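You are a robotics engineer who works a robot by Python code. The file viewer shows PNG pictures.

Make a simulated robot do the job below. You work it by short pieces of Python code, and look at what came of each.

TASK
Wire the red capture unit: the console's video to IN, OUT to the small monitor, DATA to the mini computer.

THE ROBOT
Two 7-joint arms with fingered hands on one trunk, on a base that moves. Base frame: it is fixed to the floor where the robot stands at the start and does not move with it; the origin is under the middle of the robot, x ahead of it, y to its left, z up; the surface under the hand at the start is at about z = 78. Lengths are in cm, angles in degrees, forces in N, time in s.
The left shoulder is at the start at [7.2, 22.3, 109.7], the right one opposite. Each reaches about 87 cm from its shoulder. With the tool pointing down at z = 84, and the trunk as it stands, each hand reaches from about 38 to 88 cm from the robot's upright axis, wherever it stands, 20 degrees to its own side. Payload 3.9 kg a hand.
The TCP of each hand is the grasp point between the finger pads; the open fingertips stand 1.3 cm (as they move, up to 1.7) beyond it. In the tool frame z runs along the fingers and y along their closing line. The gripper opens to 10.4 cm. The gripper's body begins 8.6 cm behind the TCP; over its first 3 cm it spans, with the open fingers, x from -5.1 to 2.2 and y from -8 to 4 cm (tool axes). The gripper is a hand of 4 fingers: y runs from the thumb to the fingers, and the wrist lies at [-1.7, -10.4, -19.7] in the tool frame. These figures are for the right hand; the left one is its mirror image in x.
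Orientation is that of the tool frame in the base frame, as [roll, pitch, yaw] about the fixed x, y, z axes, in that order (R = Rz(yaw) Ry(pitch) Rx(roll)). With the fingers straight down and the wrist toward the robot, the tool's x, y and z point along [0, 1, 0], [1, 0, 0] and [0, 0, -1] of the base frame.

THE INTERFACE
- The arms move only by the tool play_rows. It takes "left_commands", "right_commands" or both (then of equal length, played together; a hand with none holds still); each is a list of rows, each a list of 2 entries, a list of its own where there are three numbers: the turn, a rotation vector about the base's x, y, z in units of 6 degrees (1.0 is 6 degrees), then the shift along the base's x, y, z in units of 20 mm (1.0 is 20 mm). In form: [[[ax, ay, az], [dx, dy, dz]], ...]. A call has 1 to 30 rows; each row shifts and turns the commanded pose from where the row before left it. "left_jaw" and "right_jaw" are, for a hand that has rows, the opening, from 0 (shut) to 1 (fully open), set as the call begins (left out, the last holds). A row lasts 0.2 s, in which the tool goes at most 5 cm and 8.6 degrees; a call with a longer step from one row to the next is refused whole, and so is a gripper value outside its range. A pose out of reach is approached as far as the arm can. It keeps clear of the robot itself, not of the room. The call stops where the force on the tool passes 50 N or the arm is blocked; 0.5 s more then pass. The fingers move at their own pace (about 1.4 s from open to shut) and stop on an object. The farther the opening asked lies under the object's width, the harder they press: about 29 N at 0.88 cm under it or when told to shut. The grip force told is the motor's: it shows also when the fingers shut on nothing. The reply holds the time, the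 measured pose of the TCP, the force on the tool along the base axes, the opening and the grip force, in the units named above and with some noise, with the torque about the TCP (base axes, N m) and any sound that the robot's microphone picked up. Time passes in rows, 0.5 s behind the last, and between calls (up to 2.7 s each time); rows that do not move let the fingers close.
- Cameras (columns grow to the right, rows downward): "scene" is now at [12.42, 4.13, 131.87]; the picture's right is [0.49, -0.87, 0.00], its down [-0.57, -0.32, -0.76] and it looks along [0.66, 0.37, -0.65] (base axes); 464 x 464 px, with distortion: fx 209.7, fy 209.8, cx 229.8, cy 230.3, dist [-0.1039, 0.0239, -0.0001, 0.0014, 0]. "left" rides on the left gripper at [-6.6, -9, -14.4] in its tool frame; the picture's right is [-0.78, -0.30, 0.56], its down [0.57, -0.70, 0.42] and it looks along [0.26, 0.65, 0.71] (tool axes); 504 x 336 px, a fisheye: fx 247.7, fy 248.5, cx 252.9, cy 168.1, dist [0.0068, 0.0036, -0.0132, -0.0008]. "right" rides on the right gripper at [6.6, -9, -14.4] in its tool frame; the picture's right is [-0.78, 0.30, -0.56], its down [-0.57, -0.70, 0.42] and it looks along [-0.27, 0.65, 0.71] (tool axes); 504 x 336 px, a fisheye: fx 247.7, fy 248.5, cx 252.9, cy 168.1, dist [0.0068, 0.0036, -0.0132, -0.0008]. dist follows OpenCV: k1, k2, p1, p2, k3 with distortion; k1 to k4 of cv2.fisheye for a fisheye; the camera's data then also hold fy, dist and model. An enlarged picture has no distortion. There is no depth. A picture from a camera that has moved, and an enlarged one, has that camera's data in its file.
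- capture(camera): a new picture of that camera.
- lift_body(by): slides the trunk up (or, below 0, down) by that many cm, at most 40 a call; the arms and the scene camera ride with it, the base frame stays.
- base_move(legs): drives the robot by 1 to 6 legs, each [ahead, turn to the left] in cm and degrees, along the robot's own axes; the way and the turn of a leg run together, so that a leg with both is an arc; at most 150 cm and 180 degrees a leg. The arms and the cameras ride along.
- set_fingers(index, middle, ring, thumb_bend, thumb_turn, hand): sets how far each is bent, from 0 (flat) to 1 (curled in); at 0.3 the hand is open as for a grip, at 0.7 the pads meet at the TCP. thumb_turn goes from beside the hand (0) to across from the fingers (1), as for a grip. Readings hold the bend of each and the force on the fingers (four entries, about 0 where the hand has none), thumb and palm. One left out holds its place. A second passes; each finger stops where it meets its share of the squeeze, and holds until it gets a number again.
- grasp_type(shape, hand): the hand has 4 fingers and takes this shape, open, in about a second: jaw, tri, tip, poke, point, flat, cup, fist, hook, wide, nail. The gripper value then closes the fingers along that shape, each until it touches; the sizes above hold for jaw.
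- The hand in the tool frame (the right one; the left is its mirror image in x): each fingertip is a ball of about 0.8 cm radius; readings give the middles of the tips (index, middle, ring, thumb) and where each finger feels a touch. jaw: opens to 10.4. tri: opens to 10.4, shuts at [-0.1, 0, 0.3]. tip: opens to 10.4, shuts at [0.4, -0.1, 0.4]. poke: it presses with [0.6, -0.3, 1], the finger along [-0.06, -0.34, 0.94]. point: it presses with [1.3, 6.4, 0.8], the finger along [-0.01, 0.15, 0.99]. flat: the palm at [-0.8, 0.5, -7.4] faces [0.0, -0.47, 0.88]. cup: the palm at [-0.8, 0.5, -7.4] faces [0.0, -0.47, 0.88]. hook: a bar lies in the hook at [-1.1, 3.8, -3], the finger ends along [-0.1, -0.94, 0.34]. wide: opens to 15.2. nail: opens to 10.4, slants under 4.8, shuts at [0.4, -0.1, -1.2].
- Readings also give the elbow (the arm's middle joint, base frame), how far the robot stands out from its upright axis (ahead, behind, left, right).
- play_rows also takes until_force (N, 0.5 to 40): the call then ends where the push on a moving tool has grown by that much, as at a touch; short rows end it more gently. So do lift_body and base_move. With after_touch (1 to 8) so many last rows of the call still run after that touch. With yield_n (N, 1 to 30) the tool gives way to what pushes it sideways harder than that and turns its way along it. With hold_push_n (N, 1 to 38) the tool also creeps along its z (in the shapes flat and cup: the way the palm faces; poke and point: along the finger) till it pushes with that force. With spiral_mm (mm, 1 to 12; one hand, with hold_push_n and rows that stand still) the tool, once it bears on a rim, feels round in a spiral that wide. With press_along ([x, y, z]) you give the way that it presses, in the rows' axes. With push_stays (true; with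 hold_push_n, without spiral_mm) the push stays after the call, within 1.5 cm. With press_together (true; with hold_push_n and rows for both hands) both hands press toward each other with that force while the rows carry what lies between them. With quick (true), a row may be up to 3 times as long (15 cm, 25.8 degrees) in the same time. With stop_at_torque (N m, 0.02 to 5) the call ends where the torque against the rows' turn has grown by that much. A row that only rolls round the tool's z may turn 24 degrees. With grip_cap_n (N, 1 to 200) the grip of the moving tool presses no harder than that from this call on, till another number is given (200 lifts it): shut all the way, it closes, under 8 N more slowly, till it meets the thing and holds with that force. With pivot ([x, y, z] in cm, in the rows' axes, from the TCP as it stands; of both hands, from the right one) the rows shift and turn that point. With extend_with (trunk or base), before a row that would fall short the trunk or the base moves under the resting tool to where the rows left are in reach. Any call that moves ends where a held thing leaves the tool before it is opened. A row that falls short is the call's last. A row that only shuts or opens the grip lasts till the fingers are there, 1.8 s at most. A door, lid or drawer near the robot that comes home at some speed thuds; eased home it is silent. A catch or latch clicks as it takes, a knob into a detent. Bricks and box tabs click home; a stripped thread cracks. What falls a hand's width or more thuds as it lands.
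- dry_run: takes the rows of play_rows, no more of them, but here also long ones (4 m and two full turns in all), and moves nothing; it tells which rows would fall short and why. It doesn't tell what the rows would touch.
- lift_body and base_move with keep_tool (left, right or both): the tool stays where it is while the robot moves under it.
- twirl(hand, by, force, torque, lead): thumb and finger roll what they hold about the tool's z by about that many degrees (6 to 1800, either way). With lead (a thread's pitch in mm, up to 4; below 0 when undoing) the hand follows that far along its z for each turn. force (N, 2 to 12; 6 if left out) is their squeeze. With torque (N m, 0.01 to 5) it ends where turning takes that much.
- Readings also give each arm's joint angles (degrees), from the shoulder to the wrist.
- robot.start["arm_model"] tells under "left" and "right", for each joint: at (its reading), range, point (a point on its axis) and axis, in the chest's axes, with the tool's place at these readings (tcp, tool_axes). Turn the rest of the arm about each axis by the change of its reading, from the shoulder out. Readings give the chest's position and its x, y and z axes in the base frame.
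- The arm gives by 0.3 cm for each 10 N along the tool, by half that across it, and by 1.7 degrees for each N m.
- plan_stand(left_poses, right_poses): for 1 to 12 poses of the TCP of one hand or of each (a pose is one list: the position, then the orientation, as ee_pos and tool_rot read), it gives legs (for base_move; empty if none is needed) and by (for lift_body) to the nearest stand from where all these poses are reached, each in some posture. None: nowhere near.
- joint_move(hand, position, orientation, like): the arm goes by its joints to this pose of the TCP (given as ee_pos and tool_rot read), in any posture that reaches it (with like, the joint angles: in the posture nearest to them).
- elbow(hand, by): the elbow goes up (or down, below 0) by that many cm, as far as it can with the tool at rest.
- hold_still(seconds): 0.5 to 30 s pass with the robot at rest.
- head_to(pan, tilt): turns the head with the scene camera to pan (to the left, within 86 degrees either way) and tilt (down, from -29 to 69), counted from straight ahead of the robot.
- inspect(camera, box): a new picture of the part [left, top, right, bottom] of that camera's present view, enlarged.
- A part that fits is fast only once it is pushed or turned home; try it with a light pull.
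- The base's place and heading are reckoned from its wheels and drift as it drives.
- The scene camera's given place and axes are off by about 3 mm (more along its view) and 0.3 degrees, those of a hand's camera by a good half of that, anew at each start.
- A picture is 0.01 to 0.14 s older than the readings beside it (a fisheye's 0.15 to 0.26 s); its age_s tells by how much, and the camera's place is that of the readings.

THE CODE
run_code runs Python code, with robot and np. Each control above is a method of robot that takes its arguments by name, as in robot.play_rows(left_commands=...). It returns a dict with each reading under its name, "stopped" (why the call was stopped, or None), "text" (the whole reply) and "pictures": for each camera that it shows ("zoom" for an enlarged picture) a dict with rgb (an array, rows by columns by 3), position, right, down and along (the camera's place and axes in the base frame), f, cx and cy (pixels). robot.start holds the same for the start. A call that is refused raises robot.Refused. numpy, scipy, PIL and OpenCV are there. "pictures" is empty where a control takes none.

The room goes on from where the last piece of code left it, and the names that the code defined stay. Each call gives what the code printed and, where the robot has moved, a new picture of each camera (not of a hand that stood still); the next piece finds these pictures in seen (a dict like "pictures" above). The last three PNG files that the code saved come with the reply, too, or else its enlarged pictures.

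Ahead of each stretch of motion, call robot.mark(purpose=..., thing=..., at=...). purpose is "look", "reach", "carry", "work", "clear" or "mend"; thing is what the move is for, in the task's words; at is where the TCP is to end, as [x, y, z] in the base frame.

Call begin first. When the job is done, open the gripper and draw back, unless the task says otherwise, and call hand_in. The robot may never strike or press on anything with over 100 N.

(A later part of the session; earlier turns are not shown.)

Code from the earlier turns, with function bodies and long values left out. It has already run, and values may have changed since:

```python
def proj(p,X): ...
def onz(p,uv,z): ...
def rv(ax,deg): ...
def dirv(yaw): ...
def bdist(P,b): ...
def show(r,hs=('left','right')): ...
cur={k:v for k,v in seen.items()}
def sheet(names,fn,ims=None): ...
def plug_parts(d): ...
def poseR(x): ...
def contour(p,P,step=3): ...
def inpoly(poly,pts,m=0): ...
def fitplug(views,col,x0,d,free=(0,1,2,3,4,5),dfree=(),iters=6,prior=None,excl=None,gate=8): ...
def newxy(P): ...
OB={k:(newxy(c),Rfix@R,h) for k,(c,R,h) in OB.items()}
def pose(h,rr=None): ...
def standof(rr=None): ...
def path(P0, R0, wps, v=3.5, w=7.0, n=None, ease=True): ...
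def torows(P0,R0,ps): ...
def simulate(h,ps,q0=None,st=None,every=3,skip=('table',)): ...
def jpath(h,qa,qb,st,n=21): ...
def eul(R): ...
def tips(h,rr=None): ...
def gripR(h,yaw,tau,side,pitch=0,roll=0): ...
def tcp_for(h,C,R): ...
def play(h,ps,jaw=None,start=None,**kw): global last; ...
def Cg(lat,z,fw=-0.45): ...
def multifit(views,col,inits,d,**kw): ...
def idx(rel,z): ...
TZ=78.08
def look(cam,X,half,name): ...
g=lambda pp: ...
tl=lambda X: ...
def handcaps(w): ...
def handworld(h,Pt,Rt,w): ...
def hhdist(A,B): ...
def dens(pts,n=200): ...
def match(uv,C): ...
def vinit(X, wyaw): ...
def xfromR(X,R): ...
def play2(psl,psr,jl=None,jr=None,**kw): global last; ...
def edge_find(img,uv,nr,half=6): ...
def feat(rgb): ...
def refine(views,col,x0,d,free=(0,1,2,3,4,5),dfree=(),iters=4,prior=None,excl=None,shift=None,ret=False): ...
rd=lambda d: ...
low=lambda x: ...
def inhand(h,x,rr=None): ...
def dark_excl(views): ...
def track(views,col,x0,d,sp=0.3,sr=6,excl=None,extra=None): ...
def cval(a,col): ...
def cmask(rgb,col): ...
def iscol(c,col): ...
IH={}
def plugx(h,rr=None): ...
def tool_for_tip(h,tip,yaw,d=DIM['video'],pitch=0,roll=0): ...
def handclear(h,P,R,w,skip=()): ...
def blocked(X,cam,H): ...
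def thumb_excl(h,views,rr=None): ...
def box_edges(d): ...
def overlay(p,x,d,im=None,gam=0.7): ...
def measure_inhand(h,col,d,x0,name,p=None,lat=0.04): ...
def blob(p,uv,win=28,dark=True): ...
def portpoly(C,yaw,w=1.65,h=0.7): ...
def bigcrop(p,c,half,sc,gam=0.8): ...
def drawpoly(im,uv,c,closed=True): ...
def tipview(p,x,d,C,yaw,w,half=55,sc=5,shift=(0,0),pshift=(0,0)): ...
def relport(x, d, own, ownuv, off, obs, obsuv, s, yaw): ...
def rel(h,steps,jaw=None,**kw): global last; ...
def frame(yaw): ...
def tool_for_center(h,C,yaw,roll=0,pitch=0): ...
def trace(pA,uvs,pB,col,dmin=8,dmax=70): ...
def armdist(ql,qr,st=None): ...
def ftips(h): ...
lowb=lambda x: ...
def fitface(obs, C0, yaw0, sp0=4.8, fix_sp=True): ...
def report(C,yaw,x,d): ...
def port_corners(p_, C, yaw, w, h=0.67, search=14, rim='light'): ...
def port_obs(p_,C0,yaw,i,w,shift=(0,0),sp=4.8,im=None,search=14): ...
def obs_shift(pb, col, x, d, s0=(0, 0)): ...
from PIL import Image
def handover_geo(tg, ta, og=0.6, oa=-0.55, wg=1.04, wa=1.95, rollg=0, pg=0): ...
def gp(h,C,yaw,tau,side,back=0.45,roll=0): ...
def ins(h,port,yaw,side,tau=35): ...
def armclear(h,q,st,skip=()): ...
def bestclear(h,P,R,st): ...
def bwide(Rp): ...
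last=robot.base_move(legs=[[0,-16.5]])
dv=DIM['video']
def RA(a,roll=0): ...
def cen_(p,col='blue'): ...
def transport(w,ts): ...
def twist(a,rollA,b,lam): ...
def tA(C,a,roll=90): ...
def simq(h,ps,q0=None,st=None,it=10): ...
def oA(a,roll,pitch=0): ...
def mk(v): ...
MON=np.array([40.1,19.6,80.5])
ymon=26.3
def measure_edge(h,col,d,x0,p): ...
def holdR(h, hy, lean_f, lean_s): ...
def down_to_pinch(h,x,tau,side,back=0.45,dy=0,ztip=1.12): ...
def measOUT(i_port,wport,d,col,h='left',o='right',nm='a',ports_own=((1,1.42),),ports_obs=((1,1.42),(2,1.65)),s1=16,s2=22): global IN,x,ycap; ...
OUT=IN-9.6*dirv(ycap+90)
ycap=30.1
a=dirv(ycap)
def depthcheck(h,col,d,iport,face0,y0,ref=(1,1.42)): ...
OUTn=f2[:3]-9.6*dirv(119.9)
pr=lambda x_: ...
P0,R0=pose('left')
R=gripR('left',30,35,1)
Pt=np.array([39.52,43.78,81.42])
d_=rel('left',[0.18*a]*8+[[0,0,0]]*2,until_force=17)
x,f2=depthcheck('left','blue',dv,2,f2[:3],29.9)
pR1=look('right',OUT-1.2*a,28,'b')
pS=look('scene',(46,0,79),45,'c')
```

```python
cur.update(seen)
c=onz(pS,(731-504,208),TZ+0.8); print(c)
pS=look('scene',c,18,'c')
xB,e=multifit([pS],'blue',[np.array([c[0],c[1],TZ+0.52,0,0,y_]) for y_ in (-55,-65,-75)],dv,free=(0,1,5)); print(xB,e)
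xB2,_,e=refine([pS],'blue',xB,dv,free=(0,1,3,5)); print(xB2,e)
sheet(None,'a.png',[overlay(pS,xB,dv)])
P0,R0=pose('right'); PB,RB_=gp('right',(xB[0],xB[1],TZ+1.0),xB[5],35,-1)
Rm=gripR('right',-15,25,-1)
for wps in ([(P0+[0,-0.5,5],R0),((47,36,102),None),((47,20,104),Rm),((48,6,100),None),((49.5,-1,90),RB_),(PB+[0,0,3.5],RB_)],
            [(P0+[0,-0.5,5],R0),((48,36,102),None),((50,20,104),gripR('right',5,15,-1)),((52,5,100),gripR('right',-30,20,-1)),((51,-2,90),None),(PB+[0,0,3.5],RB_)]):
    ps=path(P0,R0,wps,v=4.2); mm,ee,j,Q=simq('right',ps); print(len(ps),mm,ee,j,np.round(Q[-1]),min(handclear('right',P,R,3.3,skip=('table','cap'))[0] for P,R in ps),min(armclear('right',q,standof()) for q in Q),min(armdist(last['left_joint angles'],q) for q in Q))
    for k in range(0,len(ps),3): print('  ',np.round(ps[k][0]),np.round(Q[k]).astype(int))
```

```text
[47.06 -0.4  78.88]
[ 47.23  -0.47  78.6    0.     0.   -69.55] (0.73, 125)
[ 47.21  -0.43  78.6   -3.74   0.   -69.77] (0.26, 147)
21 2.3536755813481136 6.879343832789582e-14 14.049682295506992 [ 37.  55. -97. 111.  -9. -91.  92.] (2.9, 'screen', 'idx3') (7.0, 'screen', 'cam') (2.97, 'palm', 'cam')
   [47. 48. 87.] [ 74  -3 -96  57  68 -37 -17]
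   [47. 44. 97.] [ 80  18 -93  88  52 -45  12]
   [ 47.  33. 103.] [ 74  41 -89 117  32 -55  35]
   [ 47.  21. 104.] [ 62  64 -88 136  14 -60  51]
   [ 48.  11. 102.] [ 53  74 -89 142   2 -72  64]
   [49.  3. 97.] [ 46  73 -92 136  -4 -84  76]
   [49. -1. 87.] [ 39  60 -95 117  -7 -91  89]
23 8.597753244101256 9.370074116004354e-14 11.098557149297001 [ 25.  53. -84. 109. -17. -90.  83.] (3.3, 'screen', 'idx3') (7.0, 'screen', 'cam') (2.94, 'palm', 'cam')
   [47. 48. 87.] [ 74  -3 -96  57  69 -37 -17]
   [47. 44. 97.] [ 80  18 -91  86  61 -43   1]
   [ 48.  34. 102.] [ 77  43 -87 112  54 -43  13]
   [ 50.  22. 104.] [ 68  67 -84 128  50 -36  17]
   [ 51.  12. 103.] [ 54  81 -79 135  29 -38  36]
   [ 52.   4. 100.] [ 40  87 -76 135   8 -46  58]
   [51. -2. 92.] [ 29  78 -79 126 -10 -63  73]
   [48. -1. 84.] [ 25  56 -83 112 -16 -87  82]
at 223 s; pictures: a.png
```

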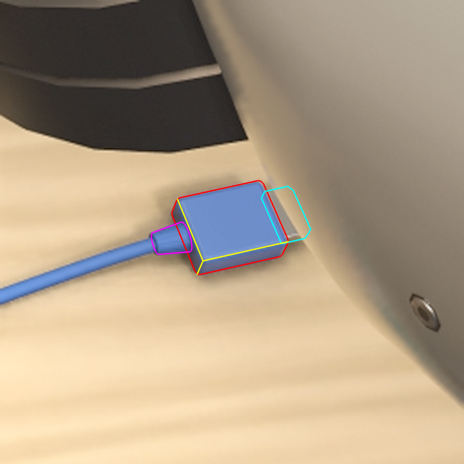

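```python
wps=[(P0+[0.8,-0.3,5],R0),((50,37,102),None),((52,20,104),gripR('right',5,15,-1)),((53.5,5,100),gripR('right',-30,20,-1)),((51.5,-2,90),None),(PB+[0.3,0,3.5],RB_)]
ps=path(P0,R0,wps,v=4.2); mm,ee,j,Q=simq('right',ps); c1=min(handclear('right',P,R,3.3,skip=('table','cap'))[0] for P,R in ps); c2=min(armdist(last['left_joint angles'],q) for q in Q)
print(len(ps),mm,ee,j,c1,min(armclear('right',q,standof()) for q in Q),c2)
d=robot.dry_run(right_commands=torows(P0,R0,ps))['text']; print(d)
if d.startswith('every') and c1[0]>2.5 and c2[0]>2.9:
    robot.mark(purpose='reach',thing='free plug of the blue video cable',at=PB.tolist())
    play('right',ps[:2]); play('right',ps[2:],jaw=0.33) if False else None
```

```text
23 11.096083785215882 6.74152770172267e-14 10.373752121966007 (3.7, 'screen', 'idx3') (7.0, 'screen', 'cam') (3.06, 'palm', 'cam')
every row is in reach
right fingertips at the last pose, as now bent (base frame): [[48.4, 0.2, 81.9], [46.3, 1.0, 86.9], [45.8, -0.2, 88.5], [46.4, -0.8, 82.1]]
t 224.8 stopped None base [-1.19, 13.9, 13.5] chest [-1.03, 13.66, 130.64]
  right pos [47.48, 47.68, 89.29] rot [-166.0, 19.2, -158.0] F [0.9, 0.5, 0.0] T [0.01, 0.02, 0.0] w 0.46 g 0.2
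    q [76.2, 1.6, -94.1, 62.4, 68.1, -39.0, -15.6] tips [[0.83, 0.99, 0.52], [-1.05, -0.33, -4.63], [-3.01, -0.75, -5.49], [-0.06, -1.11, 0.34]] ff [0.1, 0.0, 0.1, 0.0, 0.0, 0.0]
  > right joints allow a turn about the tool's z of: [70.0, -20.0]
at 225 s; pictures: scene, right
```

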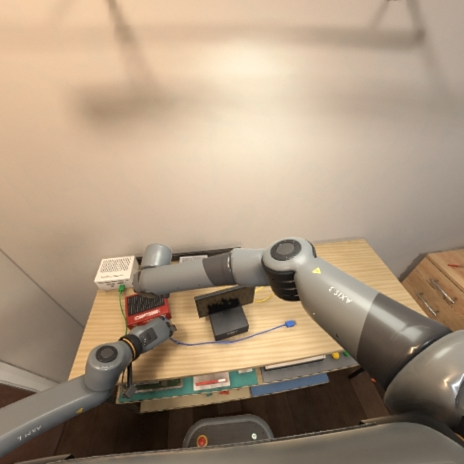

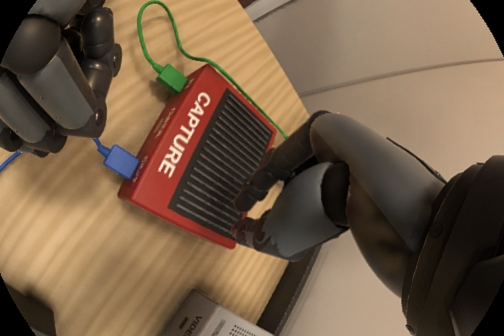

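```python
play('right',ps[2:],jaw=0.33)
pR=look('right',xB[:3],45,'c'); exc=thumb_excl('right',[pR])
xB2,e=multifit([pR],'blue',[xB+[dx,dy,0,0,0,0] for dx in (-0.3,0.3) for dy in (-0.3,0.3)],dv,free=(0,1,5),excl=exc); xB2,_,e=refine([pR],'blue',xB2,dv,free=(0,1,5),excl=exc); print(xB2,e)
x2,_,e=refine([pR],'blue',xB2,dv,excl=exc); print('free',x2,e)
sheet(None,'a.png',[overlay(pR,xB2,dv),overlay(pR,x2,dv)]); print(tips('right'))
```

```text
t 229.5 stopped None base [-1.19, 13.9, 13.5] chest [-1.03, 13.63, 130.61]
  right pos [47.55, -0.21, 82.97] rot [170.6, 33.4, 95.5] F [-0.1, -0.7, -0.2] T [-0.02, 0.01, 0.03] w 3.18 g 0.1
    q [22.2, 52.7, -81.0, 108.6, -17.9, -88.2, 81.7] tips [[0.93, 2.38, 0.38], [-1.05, -0.33, -4.63], [-3.01, -0.75, -5.49], [0.07, -2.66, 0.33]] ff [0.0, 0.0, 0.1, 0.0, 0.0, 0.0]
  > right joints allow a turn about the tool's z of: [100.0, -280.0]
[ 47.23  -0.59  78.6    0.     0.   -69.79] (0.75, 212)
free [ 47.17  -0.53  78.67   0.06   2.35 -68.58] (0.23, 205)
(array([49.87,  0.8 , 82.47]), array([45.03, -0.81, 82.3 ]))
at 229 s; pictures: scene, right, a.png
```

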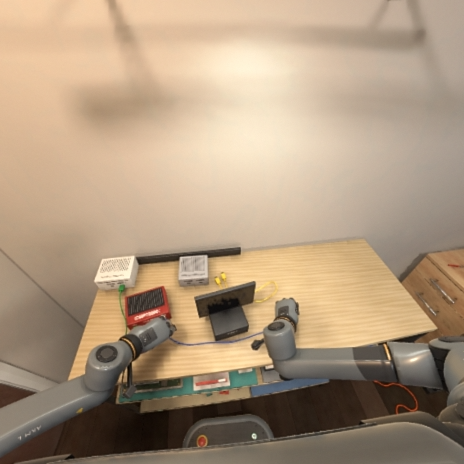

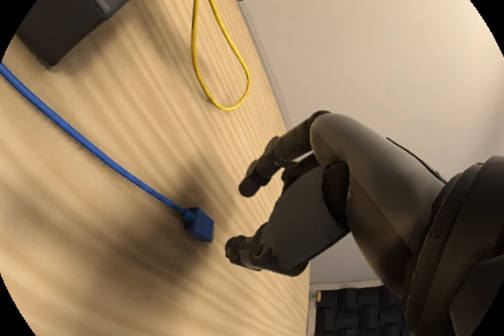

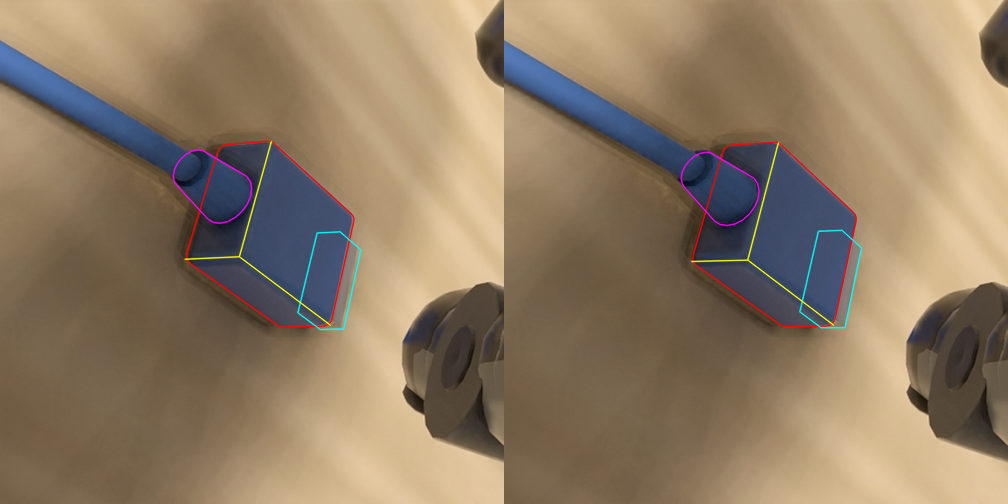

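```python
cur.update(seen)
xBf=np.array([47.21,-0.57,TZ+0.52,0,0,-69.3])
P0,R0,P,R=down_to_pinch('right',xBf,35,-1,ztip=1.3)
# level the two tips
f=np.array(last['right_fingertips']); dz=(R@(f[0]-f[3]))[2]; R=rv(dirv(xBf[5]),-np.degrees(dz/5.0))@R; C=xBf[:3]-0.45*dirv(xBf[5]); C[2]=TZ+1.3; P=C-R@((f[0]+f[3])/2); print((P+R@f[0])[2]-TZ,(P+R@f[3])[2]-TZ)
ps=path(P0,R0,[(P+[0,0,1.3],R),(P,R)],v=1.5)+[(P-[0,0,0.12*k],R) for k in range(1,5)]
play('right',ps,until_force=2.5)
print([t_-[0,0,TZ] for t_ in tips('right')],last.get('right_touch'))
pR=look('right',xBf[:3],45,'c'); exc=thumb_excl('right',[pR]); x2,_,e=refine([pR],'blue',xBf,dv,excl=exc,prior=lambda x_:np.r_[(x_[:3]-xBf[:3])/0.15,(x_[3:]-xBf[3:])/2]); print(x2,e,[poseR(x2).T@(t_-x2[:3]) for t_ in tips('right')]); sheet(None,'a.png',[overlay(pR,x2,dv)])
```

```text
tip heights 1.3880802239973349 1.2119197760026594 [(7.6, 'screen', 'palmA'), (8.2, 'monbase', 'cam')]
1.2980831755480011 1.3019168244520074
t 232.4 stopped stopped in row 9 (right hand): the force on the tool changed by as much as was asked; the commanded pose now lies on the row's line, as far along as the tool got base [-1.19, 13.9, 13.5] chest [-1.04, 13.65, 130.62]
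  right pos [46.99, -0.19, 79.58] rot [172.6, 34.2, 96.5] F [0.6, -0.6, 1.2] T [0.0, 0.0, -0.01] w 3.23 g 0.0
    q [22.1, 49.6, -82.8, 102.5, -17.5, -85.7, 83.0] tips [[0.93, 2.38, 0.38], [-1.05, -0.33, -4.63], [-3.01, -0.75, -5.49], [0.07, -2.66, 0.33]] ff [0.0, 0.1, 0.0, 0.0, 0.9, 0.0]
  > right joints allow a turn about the tool's z of: [110.0, -280.0]
  > stopped in row 9 (right hand): the force on the tool changed by as much as was asked; the commanded pose now lies on the row's line, as far along as the tool got
[array([49.3 ,  0.81,  0.92]), array([44.45, -0.8 ,  0.91])] [None, None, None, [0.38, -3.1, 1.3]]
[ 47.25  -0.52  78.72  -0.04   1.31 -68.78] (0.23, 173) [array([-0.5 ,  2.39,  0.27]), array([-0.76, -2.71,  0.24])]
at 232 s; pictures: scene, right, a.png
```

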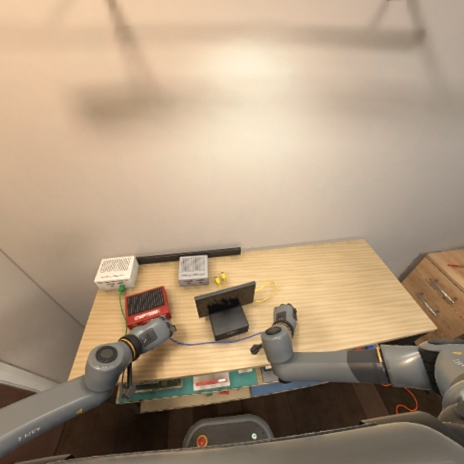

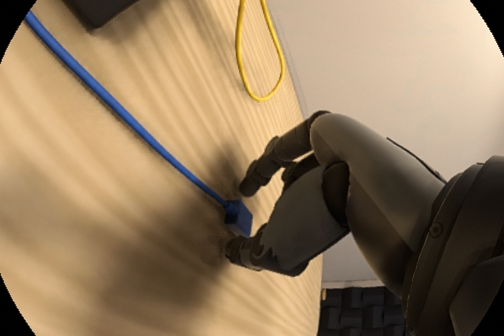

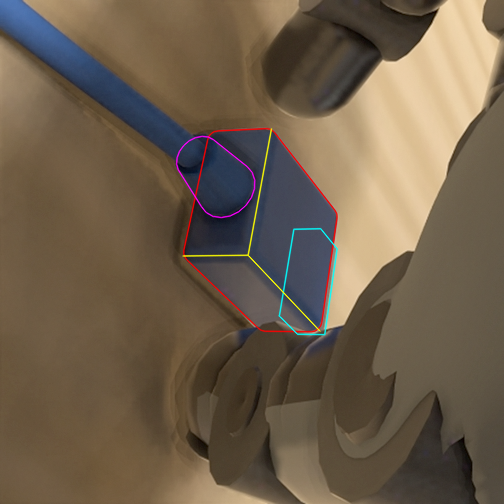

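```python
cur.update(seen)
aB=dirv(-69); lB=dirv(21)
rel('right',[0.15*aB+0.13*lB]+[[0,0,0]]*5,jaw=0,grip_cap_n=18)
print([t_-[0,0,TZ] for t_ in tips('right')],last.get('right_touch'))
x,e,p,im=measure_inhand('right','blue',dv,x2,'c'); print(x,e); sheet(None,'a.png',[im])
P0,R0=pose('right'); print([poseR(x).T@(P0+R0@np.array(t_)-x[:3]) for t_ in (last['right_touch'][0],last['right_touch'][3])])
IH['right']=inhand('right',x)
Pp,Rp=tool_for_tip('right',MON-2.0*dirv(ymon)+[0,0,0.1],ymon)
Pm,Rm=tool_for_center('right',(41,5.5,82.5),-30); Pm2,Rm2=tool_for_center('right',(36.5,13,82),5)
psr=path(P0,R0,[(P0+[-0.3,0.3,1.6],R0),(Pm,Rm),(Pm2,Rm2),(Pp,Rp)],v=2.2,w=7)
mm,ee,j,Q=simq('right',psr); print(len(psr),mm,ee,j,np.round(Q[-1]),min(handclear('right',P,R,1.95,skip=('table',))[0] for P,R in psr),min(armclear('right',q,standof()) for q in Q),min(armdist(last['left_joint angles'],q) for q in Q))
for k in range(0,len(psr),2): print('  ',np.round(psr[k][0]),np.round(Q[k]).astype(int))
```

```text
t 234.1 stopped None base [-1.19, 13.9, 13.5] chest [-1.05, 13.64, 130.62]
  right pos [47.13, -0.34, 79.64] rot [172.6, 34.2, 96.5] F [0.5, 0.6, 1.0] T [0.0, -0.02, -0.02] w 1.45 g 7.8
    q [22.1, 49.8, -82.7, 102.5, -17.4, -85.5, 83.0] tips [[0.8, 1.37, 0.32], [-1.1, -0.32, -5.27], [-3.01, -0.72, -5.96], [-0.11, -1.8, 0.26]] ff [9.4, 0.1, 0.0, 0.0, 7.8, 0.0]
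  > right joints allow a turn about the tool's z of: [110.0, -280.0]
[array([48.45,  0.4 ,  0.99]), array([45.43, -0.9 ,  1.22])] [[0.72, 0.91, 0.63], None, None, [0.16, -1.23, 0.25]]
  spread [0.   0.   0.   0.01 0.01 0.01] tips in plug [-0.2   1.65  0.42] [-0.41 -1.64  0.39]
[ 47.04  -0.53  78.77  -4.34   2.32 -63.18] (0.25, 151)
[array([-0.08,  1.19,  0.13]), array([-0.47, -1.01,  0.35])]
16 28.27767431840512 3.1597383032531372e-12 6.6664799264439125 [  39.   58. -103.  104.  -75.  -25.   88.] (3.4, 'monbase', 'idx3') (8.2, 'monbase', 'cam') (16.51, 'palm', 'palm')
   [47. -0. 80.] [ 22  50 -82 104 -17 -87  82]
   [46.  1. 82.] [ 22  54 -85 110 -23 -84  80]
   [43.  3. 83.] [ 23  58 -91 114 -33 -78  79]
   [41.  6. 83.] [ 24  60 -96 115 -43 -71  78]
   [38.  9. 83.] [  26   61 -100  115  -50  -62   77]
   [37. 12. 83.] [  30   61 -103  114  -56  -52   76]
   [36. 15. 83.] [  34   61 -104  111  -62  -39   78]
   [36. 17. 82.] [  38   59 -103  105  -72  -28   86]
at 234 s; pictures: scene, right, a.png
```

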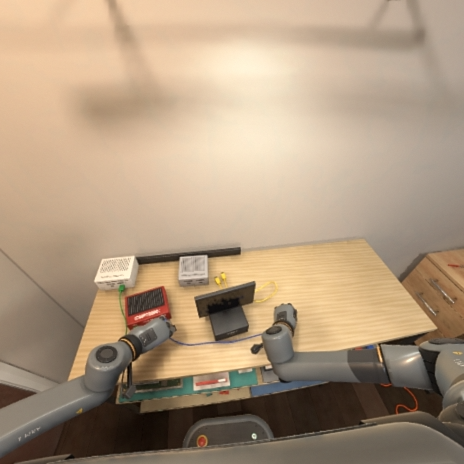

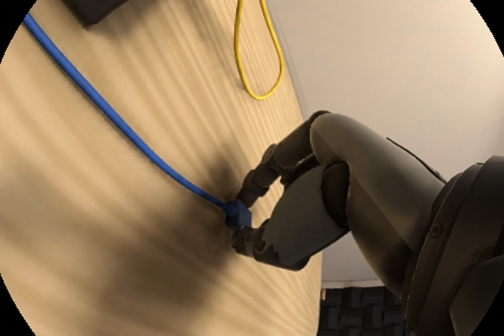

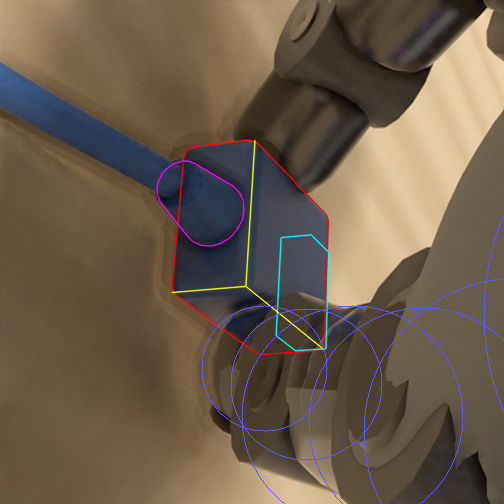

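```python
robot.mark(purpose='carry',thing='blue video cable plug to the monitor',at=Pp.tolist())
d=robot.dry_run(right_commands=torows(P0,R0,psr))['text']; print(d)
if d.startswith('every'):
    play('right',psr)
    x,e,p,im=measure_inhand('right','blue',dv,plugx('right'),'c'); print(x,e,plugx('right')); IH['right']=inhand('right',x)
    pL=look('left',MON-1.5*dirv(ymon),30,'b'); sheet(None,'a.png',[im,g(p),g(pL)])
```

```text
every row is in reach
right fingertips at the last pose, as now bent (base frame): [[35.6, 19.0, 80.9], [34.3, 16.1, 86.2], [35.5, 15.6, 87.8], [36.7, 16.0, 81.0]]
t 237.8 stopped None base [-1.19, 13.9, 13.5] chest [-1.03, 13.65, 130.63]
  right pos [36.24, 17.72, 81.36] rot [167.0, 35.1, -176.9] F [0.6, 0.3, -0.1] T [0.01, 0.01, 0.0] w 1.54 g 7.9
    q [38.9, 58.1, -102.5, 103.7, -76.3, -25.0, 88.8] tips [[0.8, 1.37, 0.32], [-1.14, -0.2, -5.8], [-2.98, -0.42, -6.4], [0.04, -1.67, 0.17]] ff [8.4, 0.0, 0.1, 0.0, 8.2, 0.0]
  > right joints allow a turn about the tool's z of: [200.0, -70.0]
  spread [0.   0.   0.   0.02 0.01 0.02] tips in plug [-0.24  1.6   0.48] [-0.44 -1.53  0.48]
[36.4  17.73 80.43 -0.12 -2.31 23.98] (0.31, 133) [36.44 17.7  80.49 -0.4  -0.23 26.68]
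at 238 s; pictures: scene, right, a.png
```

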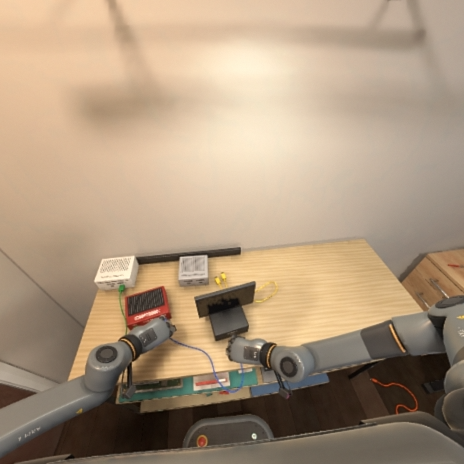

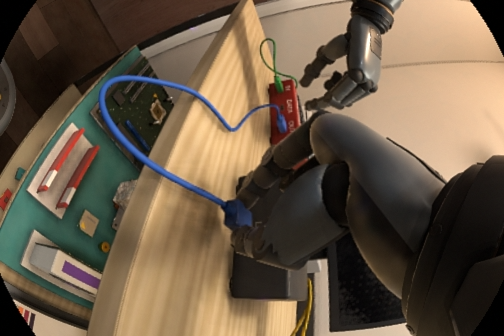

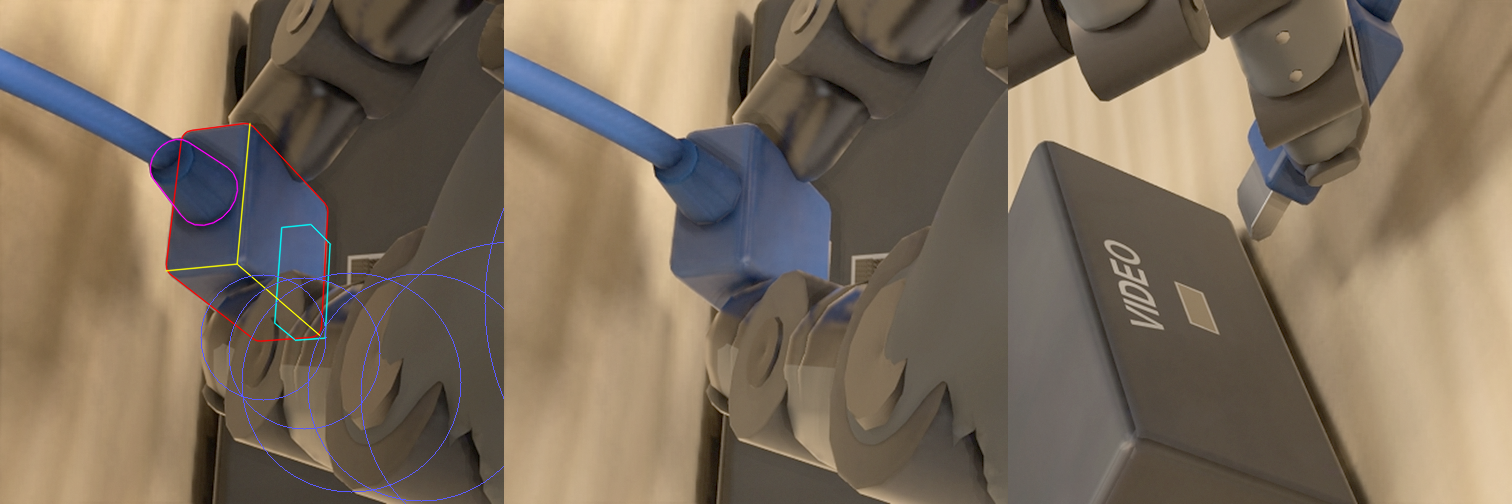

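```python
cur.update(seen)
pz=look('right',MON-0.6*dirv(ymon)+0.5*dirv(ymon+90),16,'d'); pLz=look('left',MON-1.3*dirv(ymon),20,'e')
iz=overlay(pz,x,dv); il=overlay(pLz,x,dv)
oL=port_obs(pLz,MON,ymon,0,1.65,im=il,search=30)
drawpoly(iz,proj(pz,portpoly(MON,ymon,1.65,0.67)),(0,255,0))
up2=lambda im_:np.array(Image.fromarray(im_).resize((1008,1008),Image.BICUBIC))
sheet(None,'a.png',[up2(g(pz)),up2(iz)]); sheet(None,'b.png',[up2(g(pLz)),up2(il)])
```

```text
port 0 score 22.6 moved [ -7.8 -23.8]
at 238 s; pictures: none, as the robot has not moved
```

View /tmp/a.png

```text
The path /tmp/a.png does not exist. Please provide a valid path.
```

```python
import os; print(os.getcwd())
sheet(None,'c.png',[g(pz),iz]); sheet(None,'d.png',[g(pLz),il])
```

```text
/workdir/runs/start0
at 238 s; pictures: c.png, d.png
```

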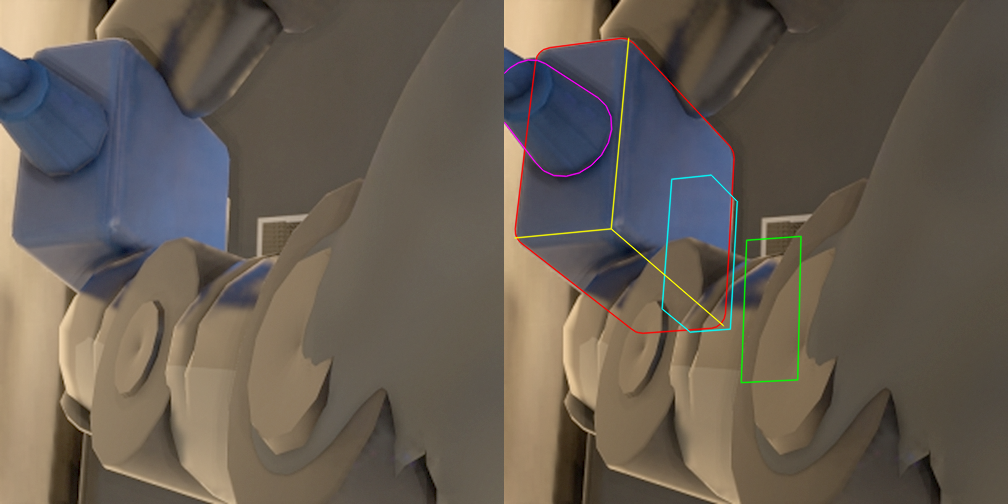

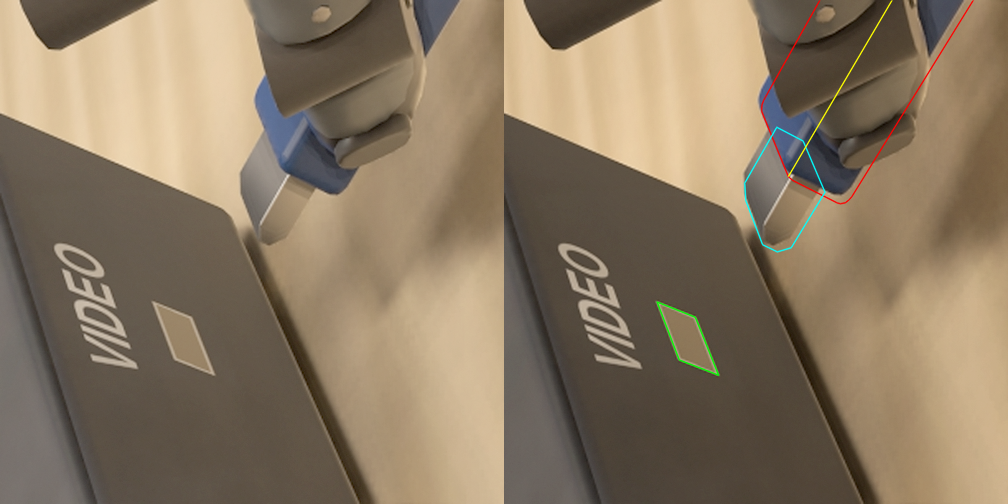

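```python
A_=onz(pL,(128,436),83.5); B_=onz(pL,(38,144),83.5); print(A_,B_,np.degrees(np.arctan2(*(A_-B_)[[1,0]]))-90)
A_=onz(pL,(335,500),TZ+0.25); B_=onz(pL,(222,218),TZ+0.25); print(A_,B_,np.degrees(np.arctan2(*(A_-B_)[[1,0]]))-90)
oL=[(o[0],o[1],np.array([-2.,-8.]),o[3],o[4],o[5]) for o in oL]
own=[(pz,np.array([257.5,217.5]),np.zeros(2),0,1.65,(1,-1))]*2
fm=fitface(oL+own,MON,26.3); report(fm[:3],fm[3],x,dv)
```

```text
[37.06 25.04 83.5 ] [41.94 15.07 83.5 ] 26.065488364556586
[38.15 23.97 78.33] [42.74 14.09 78.33] 24.909226043665527
face [39.82 19.65 80.77 26.47  4.8   0.68] res 1.1 0.4
port-tip (ahead,left,up) [1.63 0.29 0.25] plug roll,pitch,yaw-port -0.11789145656797866 -2.311433875233814 -2.493518447273008
at 238 s; pictures: none, as the robot has not moved
```

```python
MON=fm[:3]; ymon=26.1; am_=dirv(ymon); lm=dirv(ymon+90)
Pf,Rf=tool_for_tip('right',MON+0.9*am_,ymon); print(handclear('right',Pf,Rf,1.95))
Q_,r_,N_=handworld('right',Pf,Rf,1.95); dd_=bdist(Q_,OB['monbase'])-r_; print(sorted([(round(float(z),1),n) for z,n in zip(dd_,N_)])[:10])
Pp,Rp=tool_for_tip('right',MON-0.5*am_,ymon)
robot.mark(purpose='carry',thing='blue video cable plug to the monitor',at=Pp.tolist())
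play('right',path(*pose('right'),[(Pp,Rp)],n=3))
x,e,p,im=measure_inhand('right','blue',dv,plugx('right'),'c'); print(x,e,plugx('right')); IH['right']=inhand('right',x)
pz=look('right',MON-0.6*am_+0.5*lm,16,'d'); pLz=look('left',MON-0.8*am_,16,'e')
iz=overlay(pz,x,dv); il=overlay(pLz,x,dv)
oL=port_obs(pLz,MON,ymon,0,1.65,im=il,search=18)
drawpoly(iz,proj(pz,portpoly(MON,ymon,1.65,0.67)),(0,255,0))
sheet(None,'c.png',[g(pz),iz]); sheet(None,'d.png',[g(pLz),il])
```

```text
[(0.8, 'monbase', 'idx3'), (2.5, 'table', 'th3'), (5.7, 'screen', 'ring1')]
[(0.8, 'idx3'), (1.0, 'idx3'), (1.2, 'idx3'), (1.2, 'th3'), (1.3, 'idx3'), (1.5, 'idx2'), (1.5, 'idx3'), (1.5, 'th3'), (1.7, 'idx3'), (1.7, 'mid2')]
t 238.9 stopped None base [-1.19, 13.9, 13.5] chest [-1.01, 13.66, 130.63]
  right pos [37.25, 18.2, 81.86] rot [167.4, 33.0, -174.6] F [-0.1, 0.2, 0.2] T [0.0, -0.01, 0.02] w 1.6 g 8.5
    q [41.4, 58.2, -101.3, 102.9, -77.9, -19.5, 93.1] tips [[0.8, 1.37, 0.32], [-1.14, -0.2, -5.8], [-2.98, -0.42, -6.4], [0.04, -1.67, 0.17]] ff [8.4, 0.0, 0.1, 0.0, 8.2, 0.0]
  > right joints allow a turn about the tool's z of: [200.0, -130.0]
  spread [0.   0.   0.   0.01 0.   0.  ] tips in plug [-0.2   1.43  0.49] [-0.34 -1.71  0.51]
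[37.24 18.34 80.91  0.81 -0.1  24.88] (0.26, 142) [37.38 18.21 80.93  0.32 -0.23 26.04]
 port 0 score 15.8 moved [-2.6 -5.6]
at 239 s; pictures: scene, right, c.png, d.png
```

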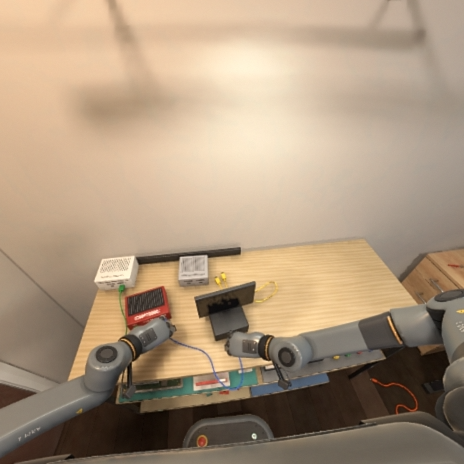

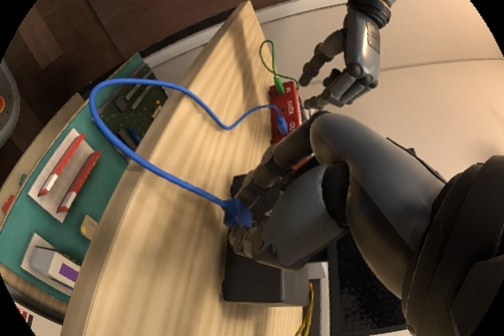

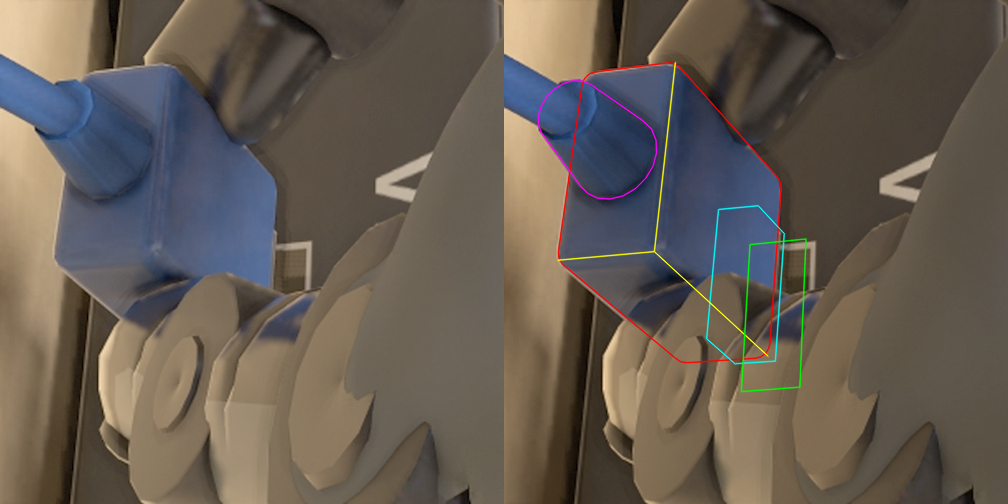

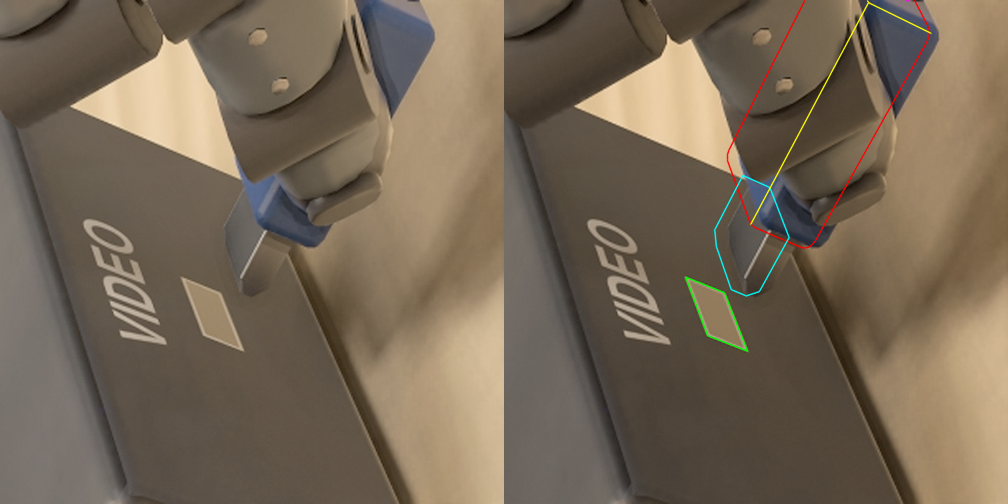

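```python
cur.update(seen)
for sft in ((10.,-1.),(11.,1.)):
    oL_=[(o[0],o[1],np.array(sft),o[3],o[4],o[5]) for o in oL]
    own=[(pz,np.array([312.3,240.8]),np.zeros(2),0,1.65,(1,1))]*2
    fm=fitface(oL_+own,MON,26.1); o_=report(fm[:3],26.1,x,dv)
raw,imv=tipview(pLz,x,dv,fm[:3],26.1,1.65,half=85,sc=3,shift=(10.5,0),pshift=(10.5,0)); sheet(None,'c.png',[raw,imv])
```

```text
face [39.85 19.62 80.95 26.32  4.8   0.65] res 3.4 1.1
port-tip (ahead,left,up) [0.62 0.05 0.04] plug roll,pitch,yaw-port 0.8131792089437002 -0.09752111973929614 -1.2203013876217277
face [39.84 19.61 80.97 26.32  4.8   0.64] res 4.7 1.3
port-tip (ahead,left,up) [0.6  0.05 0.06] plug roll,pitch,yaw-port 0.8131792089437002 -0.09752111973929614 -1.2203013876217277
at 239 s; pictures: c.png
```

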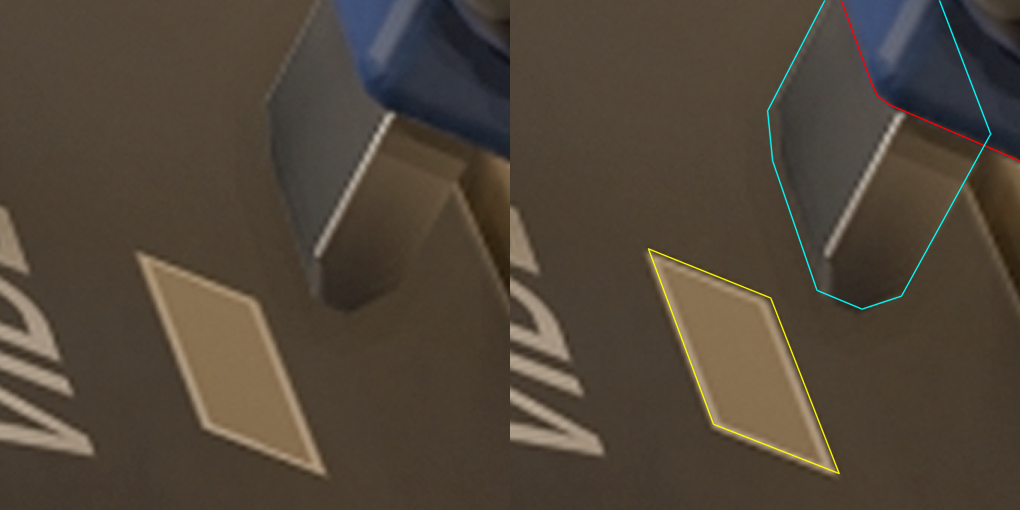

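```python
robot.mark(purpose='work',thing='push the blue plug into the monitor',at=(pose('right')[0]+1.5*am_).tolist())
d_=rel('right',[0.2*am_+0.04*lm+[0,0,0.06]]+[0.17*am_]*8,until_force=6); print(frame(ymon)@d_, frame(ymon)@np.array(last['right_force']),last['right_touch'])
x,e,p,im=measure_inhand('right','blue',dv,plugx('right'),'c'); print(x,e); report(fm[:3],ymon,x,dv)
pLz=look('left',MON-0.8*am_,16,'e'); sheet(None,'a.png',[im,g(pLz)])
```

```text
t 241.2 stopped stopped in row 9 (right hand): the force on the tool changed by as much as was asked; the commanded pose now lies on the row's line, as far along as the tool got base [-1.19, 13.9, 13.5] chest [-1.03, 13.58, 130.64]
  right pos [37.91, 18.73, 81.86] rot [167.7, 32.8, -174.4] F [-1.6, -1.7, -0.3] T [-0.02, 0.01, -0.01] w 1.3 g 17.8
    q [42.9, 57.4, -101.8, 101.9, -77.6, -18.9, 94.5] tips [[0.82, 1.22, 0.38], [-1.14, -0.2, -5.8], [-2.98, -0.42, -6.4], [-0.18, -1.7, 0.22]] ff [16.2, 0.0, 0.1, 0.0, 17.0, 0.0]
  > right joints allow a turn about the tool's z of: [200.0, -150.0]
  > stopped in row 9 (right hand): the force on the tool changed by as much as was asked; the commanded pose now lies on the row's line, as far along as the tool got
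[0.83 0.19 0.  ] [-2.18 -0.82 -0.3 ] [[0.76, 0.84, 0.37], None, None, [0.1, -1.16, 0.18]]
  spread [0.   0.   0.   0.   0.   0.01] tips in plug [-0.04  1.46  0.24] [ 0.06 -1.62  0.43]
[37.8  18.62 81.06  0.57  1.37 24.48] (0.27, 124)
port-tip (ahead,left,up) [-0.02  0.05 -0.04] plug roll,pitch,yaw-port 0.5687331423866099 1.369872084597592 -1.6219725009690364
at 241 s; pictures: scene, right, a.png
```

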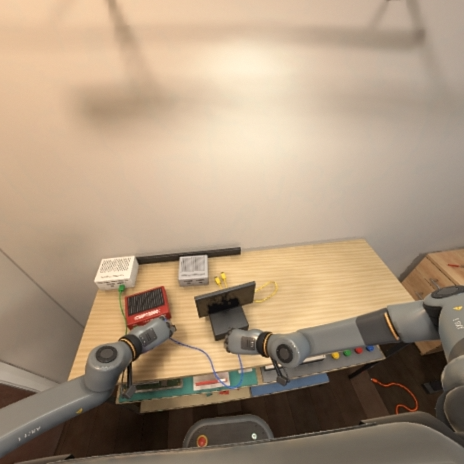

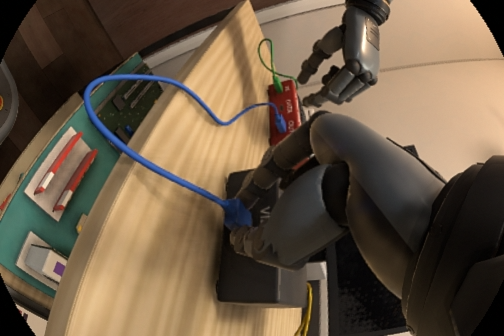

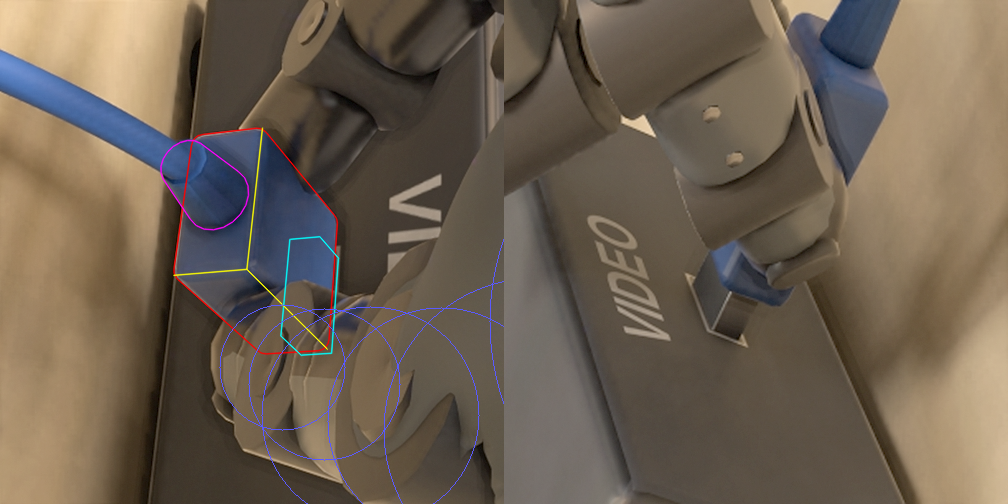

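```python
IH['right']=inhand('right',x); pL0=pLz
d_=rel('right',[0.16*am_]*10,until_force=13); print(frame(ymon)@d_, frame(ymon)@np.array(last['right_force']),last['right_touch'])
x,e,p,im=measure_inhand('right','blue',dv,plugx('right'),'c'); print(x,e); report(fm[:3],ymon,x,dv)
pLz=look('left',MON-0.8*am_,16,'e'); sheet(None,'a.png',[im,g(pLz)])
```

```text
t 244.0 stopped stopped in row 10 (right hand): the force on the tool changed by as much as was asked; the commanded pose now lies on the row's line, as far along as the tool got base [-1.17, 13.91, 13.6] chest [-1.02, 13.58, 130.64]
  right pos [38.63, 19.15, 81.86] rot [167.5, 32.6, -174.2] F [-2.6, -0.6, -0.7] T [0.02, 0.01, 0.01] w 1.24 g 17.9
    q [43.2, 56.9, -100.6, 100.6, -79.0, -17.2, 96.4] tips [[0.82, 1.22, 0.38], [-1.14, -0.2, -5.8], [-2.98, -0.42, -6.4], [-0.18, -1.7, 0.22]] ff [16.8, 0.0, 0.0, 0.0, 16.6, 0.0]
  > right joints allow a turn about the tool's z of: [200.0, -170.0]
  > heard: snap
  > stopped in row 10 (right hand): the force on the tool changed by as much as was asked; the commanded pose now lies on the row's line, as far along as the tool got
[0.83 0.06 0.  ] [-2.6   0.61 -0.7 ] [[0.64, 0.73, 0.42], None, None, [0.17, -1.2, 0.17]]
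  spread [0.   0.   0.   0.01 0.   0.  ] tips in plug [-0.1   1.56  0.33] [-0.06 -1.52  0.48]
[38.64 18.99 80.99  0.07  0.89 25.93] (0.26, 137)
port-tip (ahead,left,up) [-0.94  0.03  0.02] plug roll,pitch,yaw-port 0.07074433186127096 0.8888458452703051 -0.16707863308785065
at 244 s; pictures: scene, right, a.png
```

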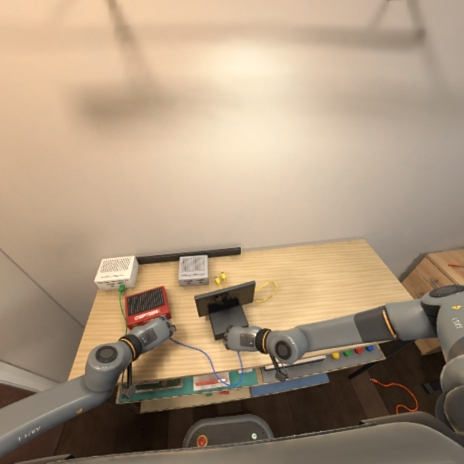

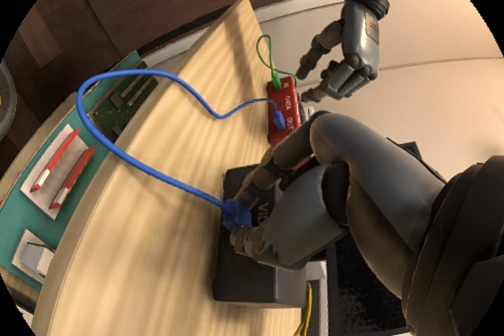

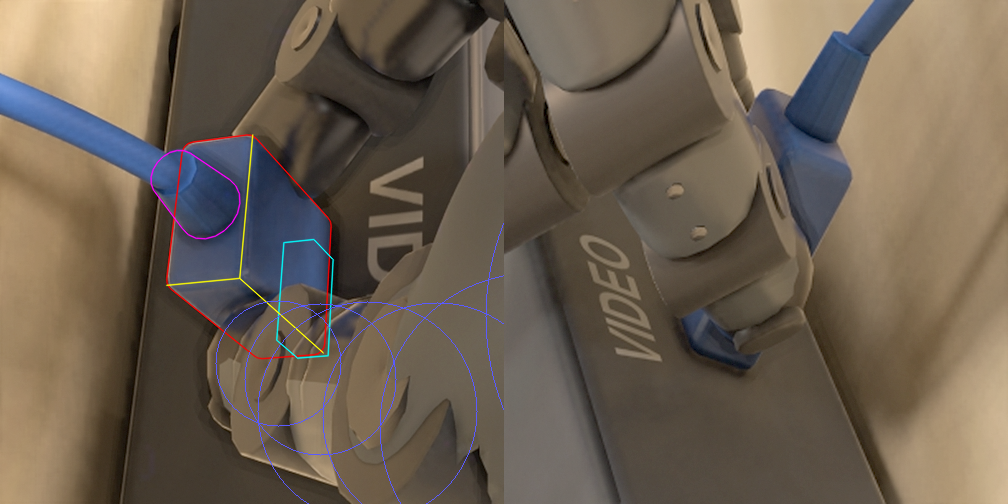

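```python
IH['right']=inhand('right',x)
robot.mark(purpose='work',thing='light pull on the blue plug in the monitor',at=(pose('right')[0]-0.3*am_).tolist())
d_=rel('right',[-0.13*am_]*4+[[0,0,0]]*2); print(frame(ymon)@d_, frame(ymon)@np.array(last['right_force']),last['right_touch'])
x,e,p,im=measure_inhand('right','blue',dv,plugx('right'),'c'); print(x,e); report(fm[:3],ymon,x,dv)
pLz=look('left',MON-0.8*am_,16,'e'); sheet(None,'a.png',[im,g(pLz)])
```

```text
t 245.3 stopped None base [-1.18, 13.9, 13.5] chest [-0.82, 13.71, 130.73]
  right pos [38.61, 19.01, 81.8] rot [167.5, 32.9, -174.7] F [4.8, 2.9, -1.9] T [0.04, 0.0, 0.01] w 1.4 g 17.9
    q [42.6, 57.2, -100.7, 101.2, -78.0, -18.3, 94.8] tips [[0.78, 1.24, 0.4], [-1.14, -0.2, -5.8], [-2.98, -0.42, -6.4], [-0.1, -1.53, 0.17]] ff [16.2, 0.0, 0.0, 0.1, 15.4, 0.1]
  > right joints allow a turn about the tool's z of: [200.0, -150.0]
[-0.08 -0.12 -0.06] [ 5.59  0.49 -1.9 ] [[0.64, 0.85, 0.38], None, None, [0.09, -1.1, 0.09]]
  spread [0.   0.   0.   0.   0.   0.01] tips in plug [-0.17  1.59  0.22] [-0.26 -1.32  0.38]
[38.75 18.89 81.05 -0.08  1.66 25.84] (0.25, 135)
port-tip (ahead,left,up) [-1.    0.17 -0.01] plug roll,pitch,yaw-port -0.0782830879642157 1.6586238011012628 -0.26138516134251333
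at 245 s; pictures: scene, a.png
```

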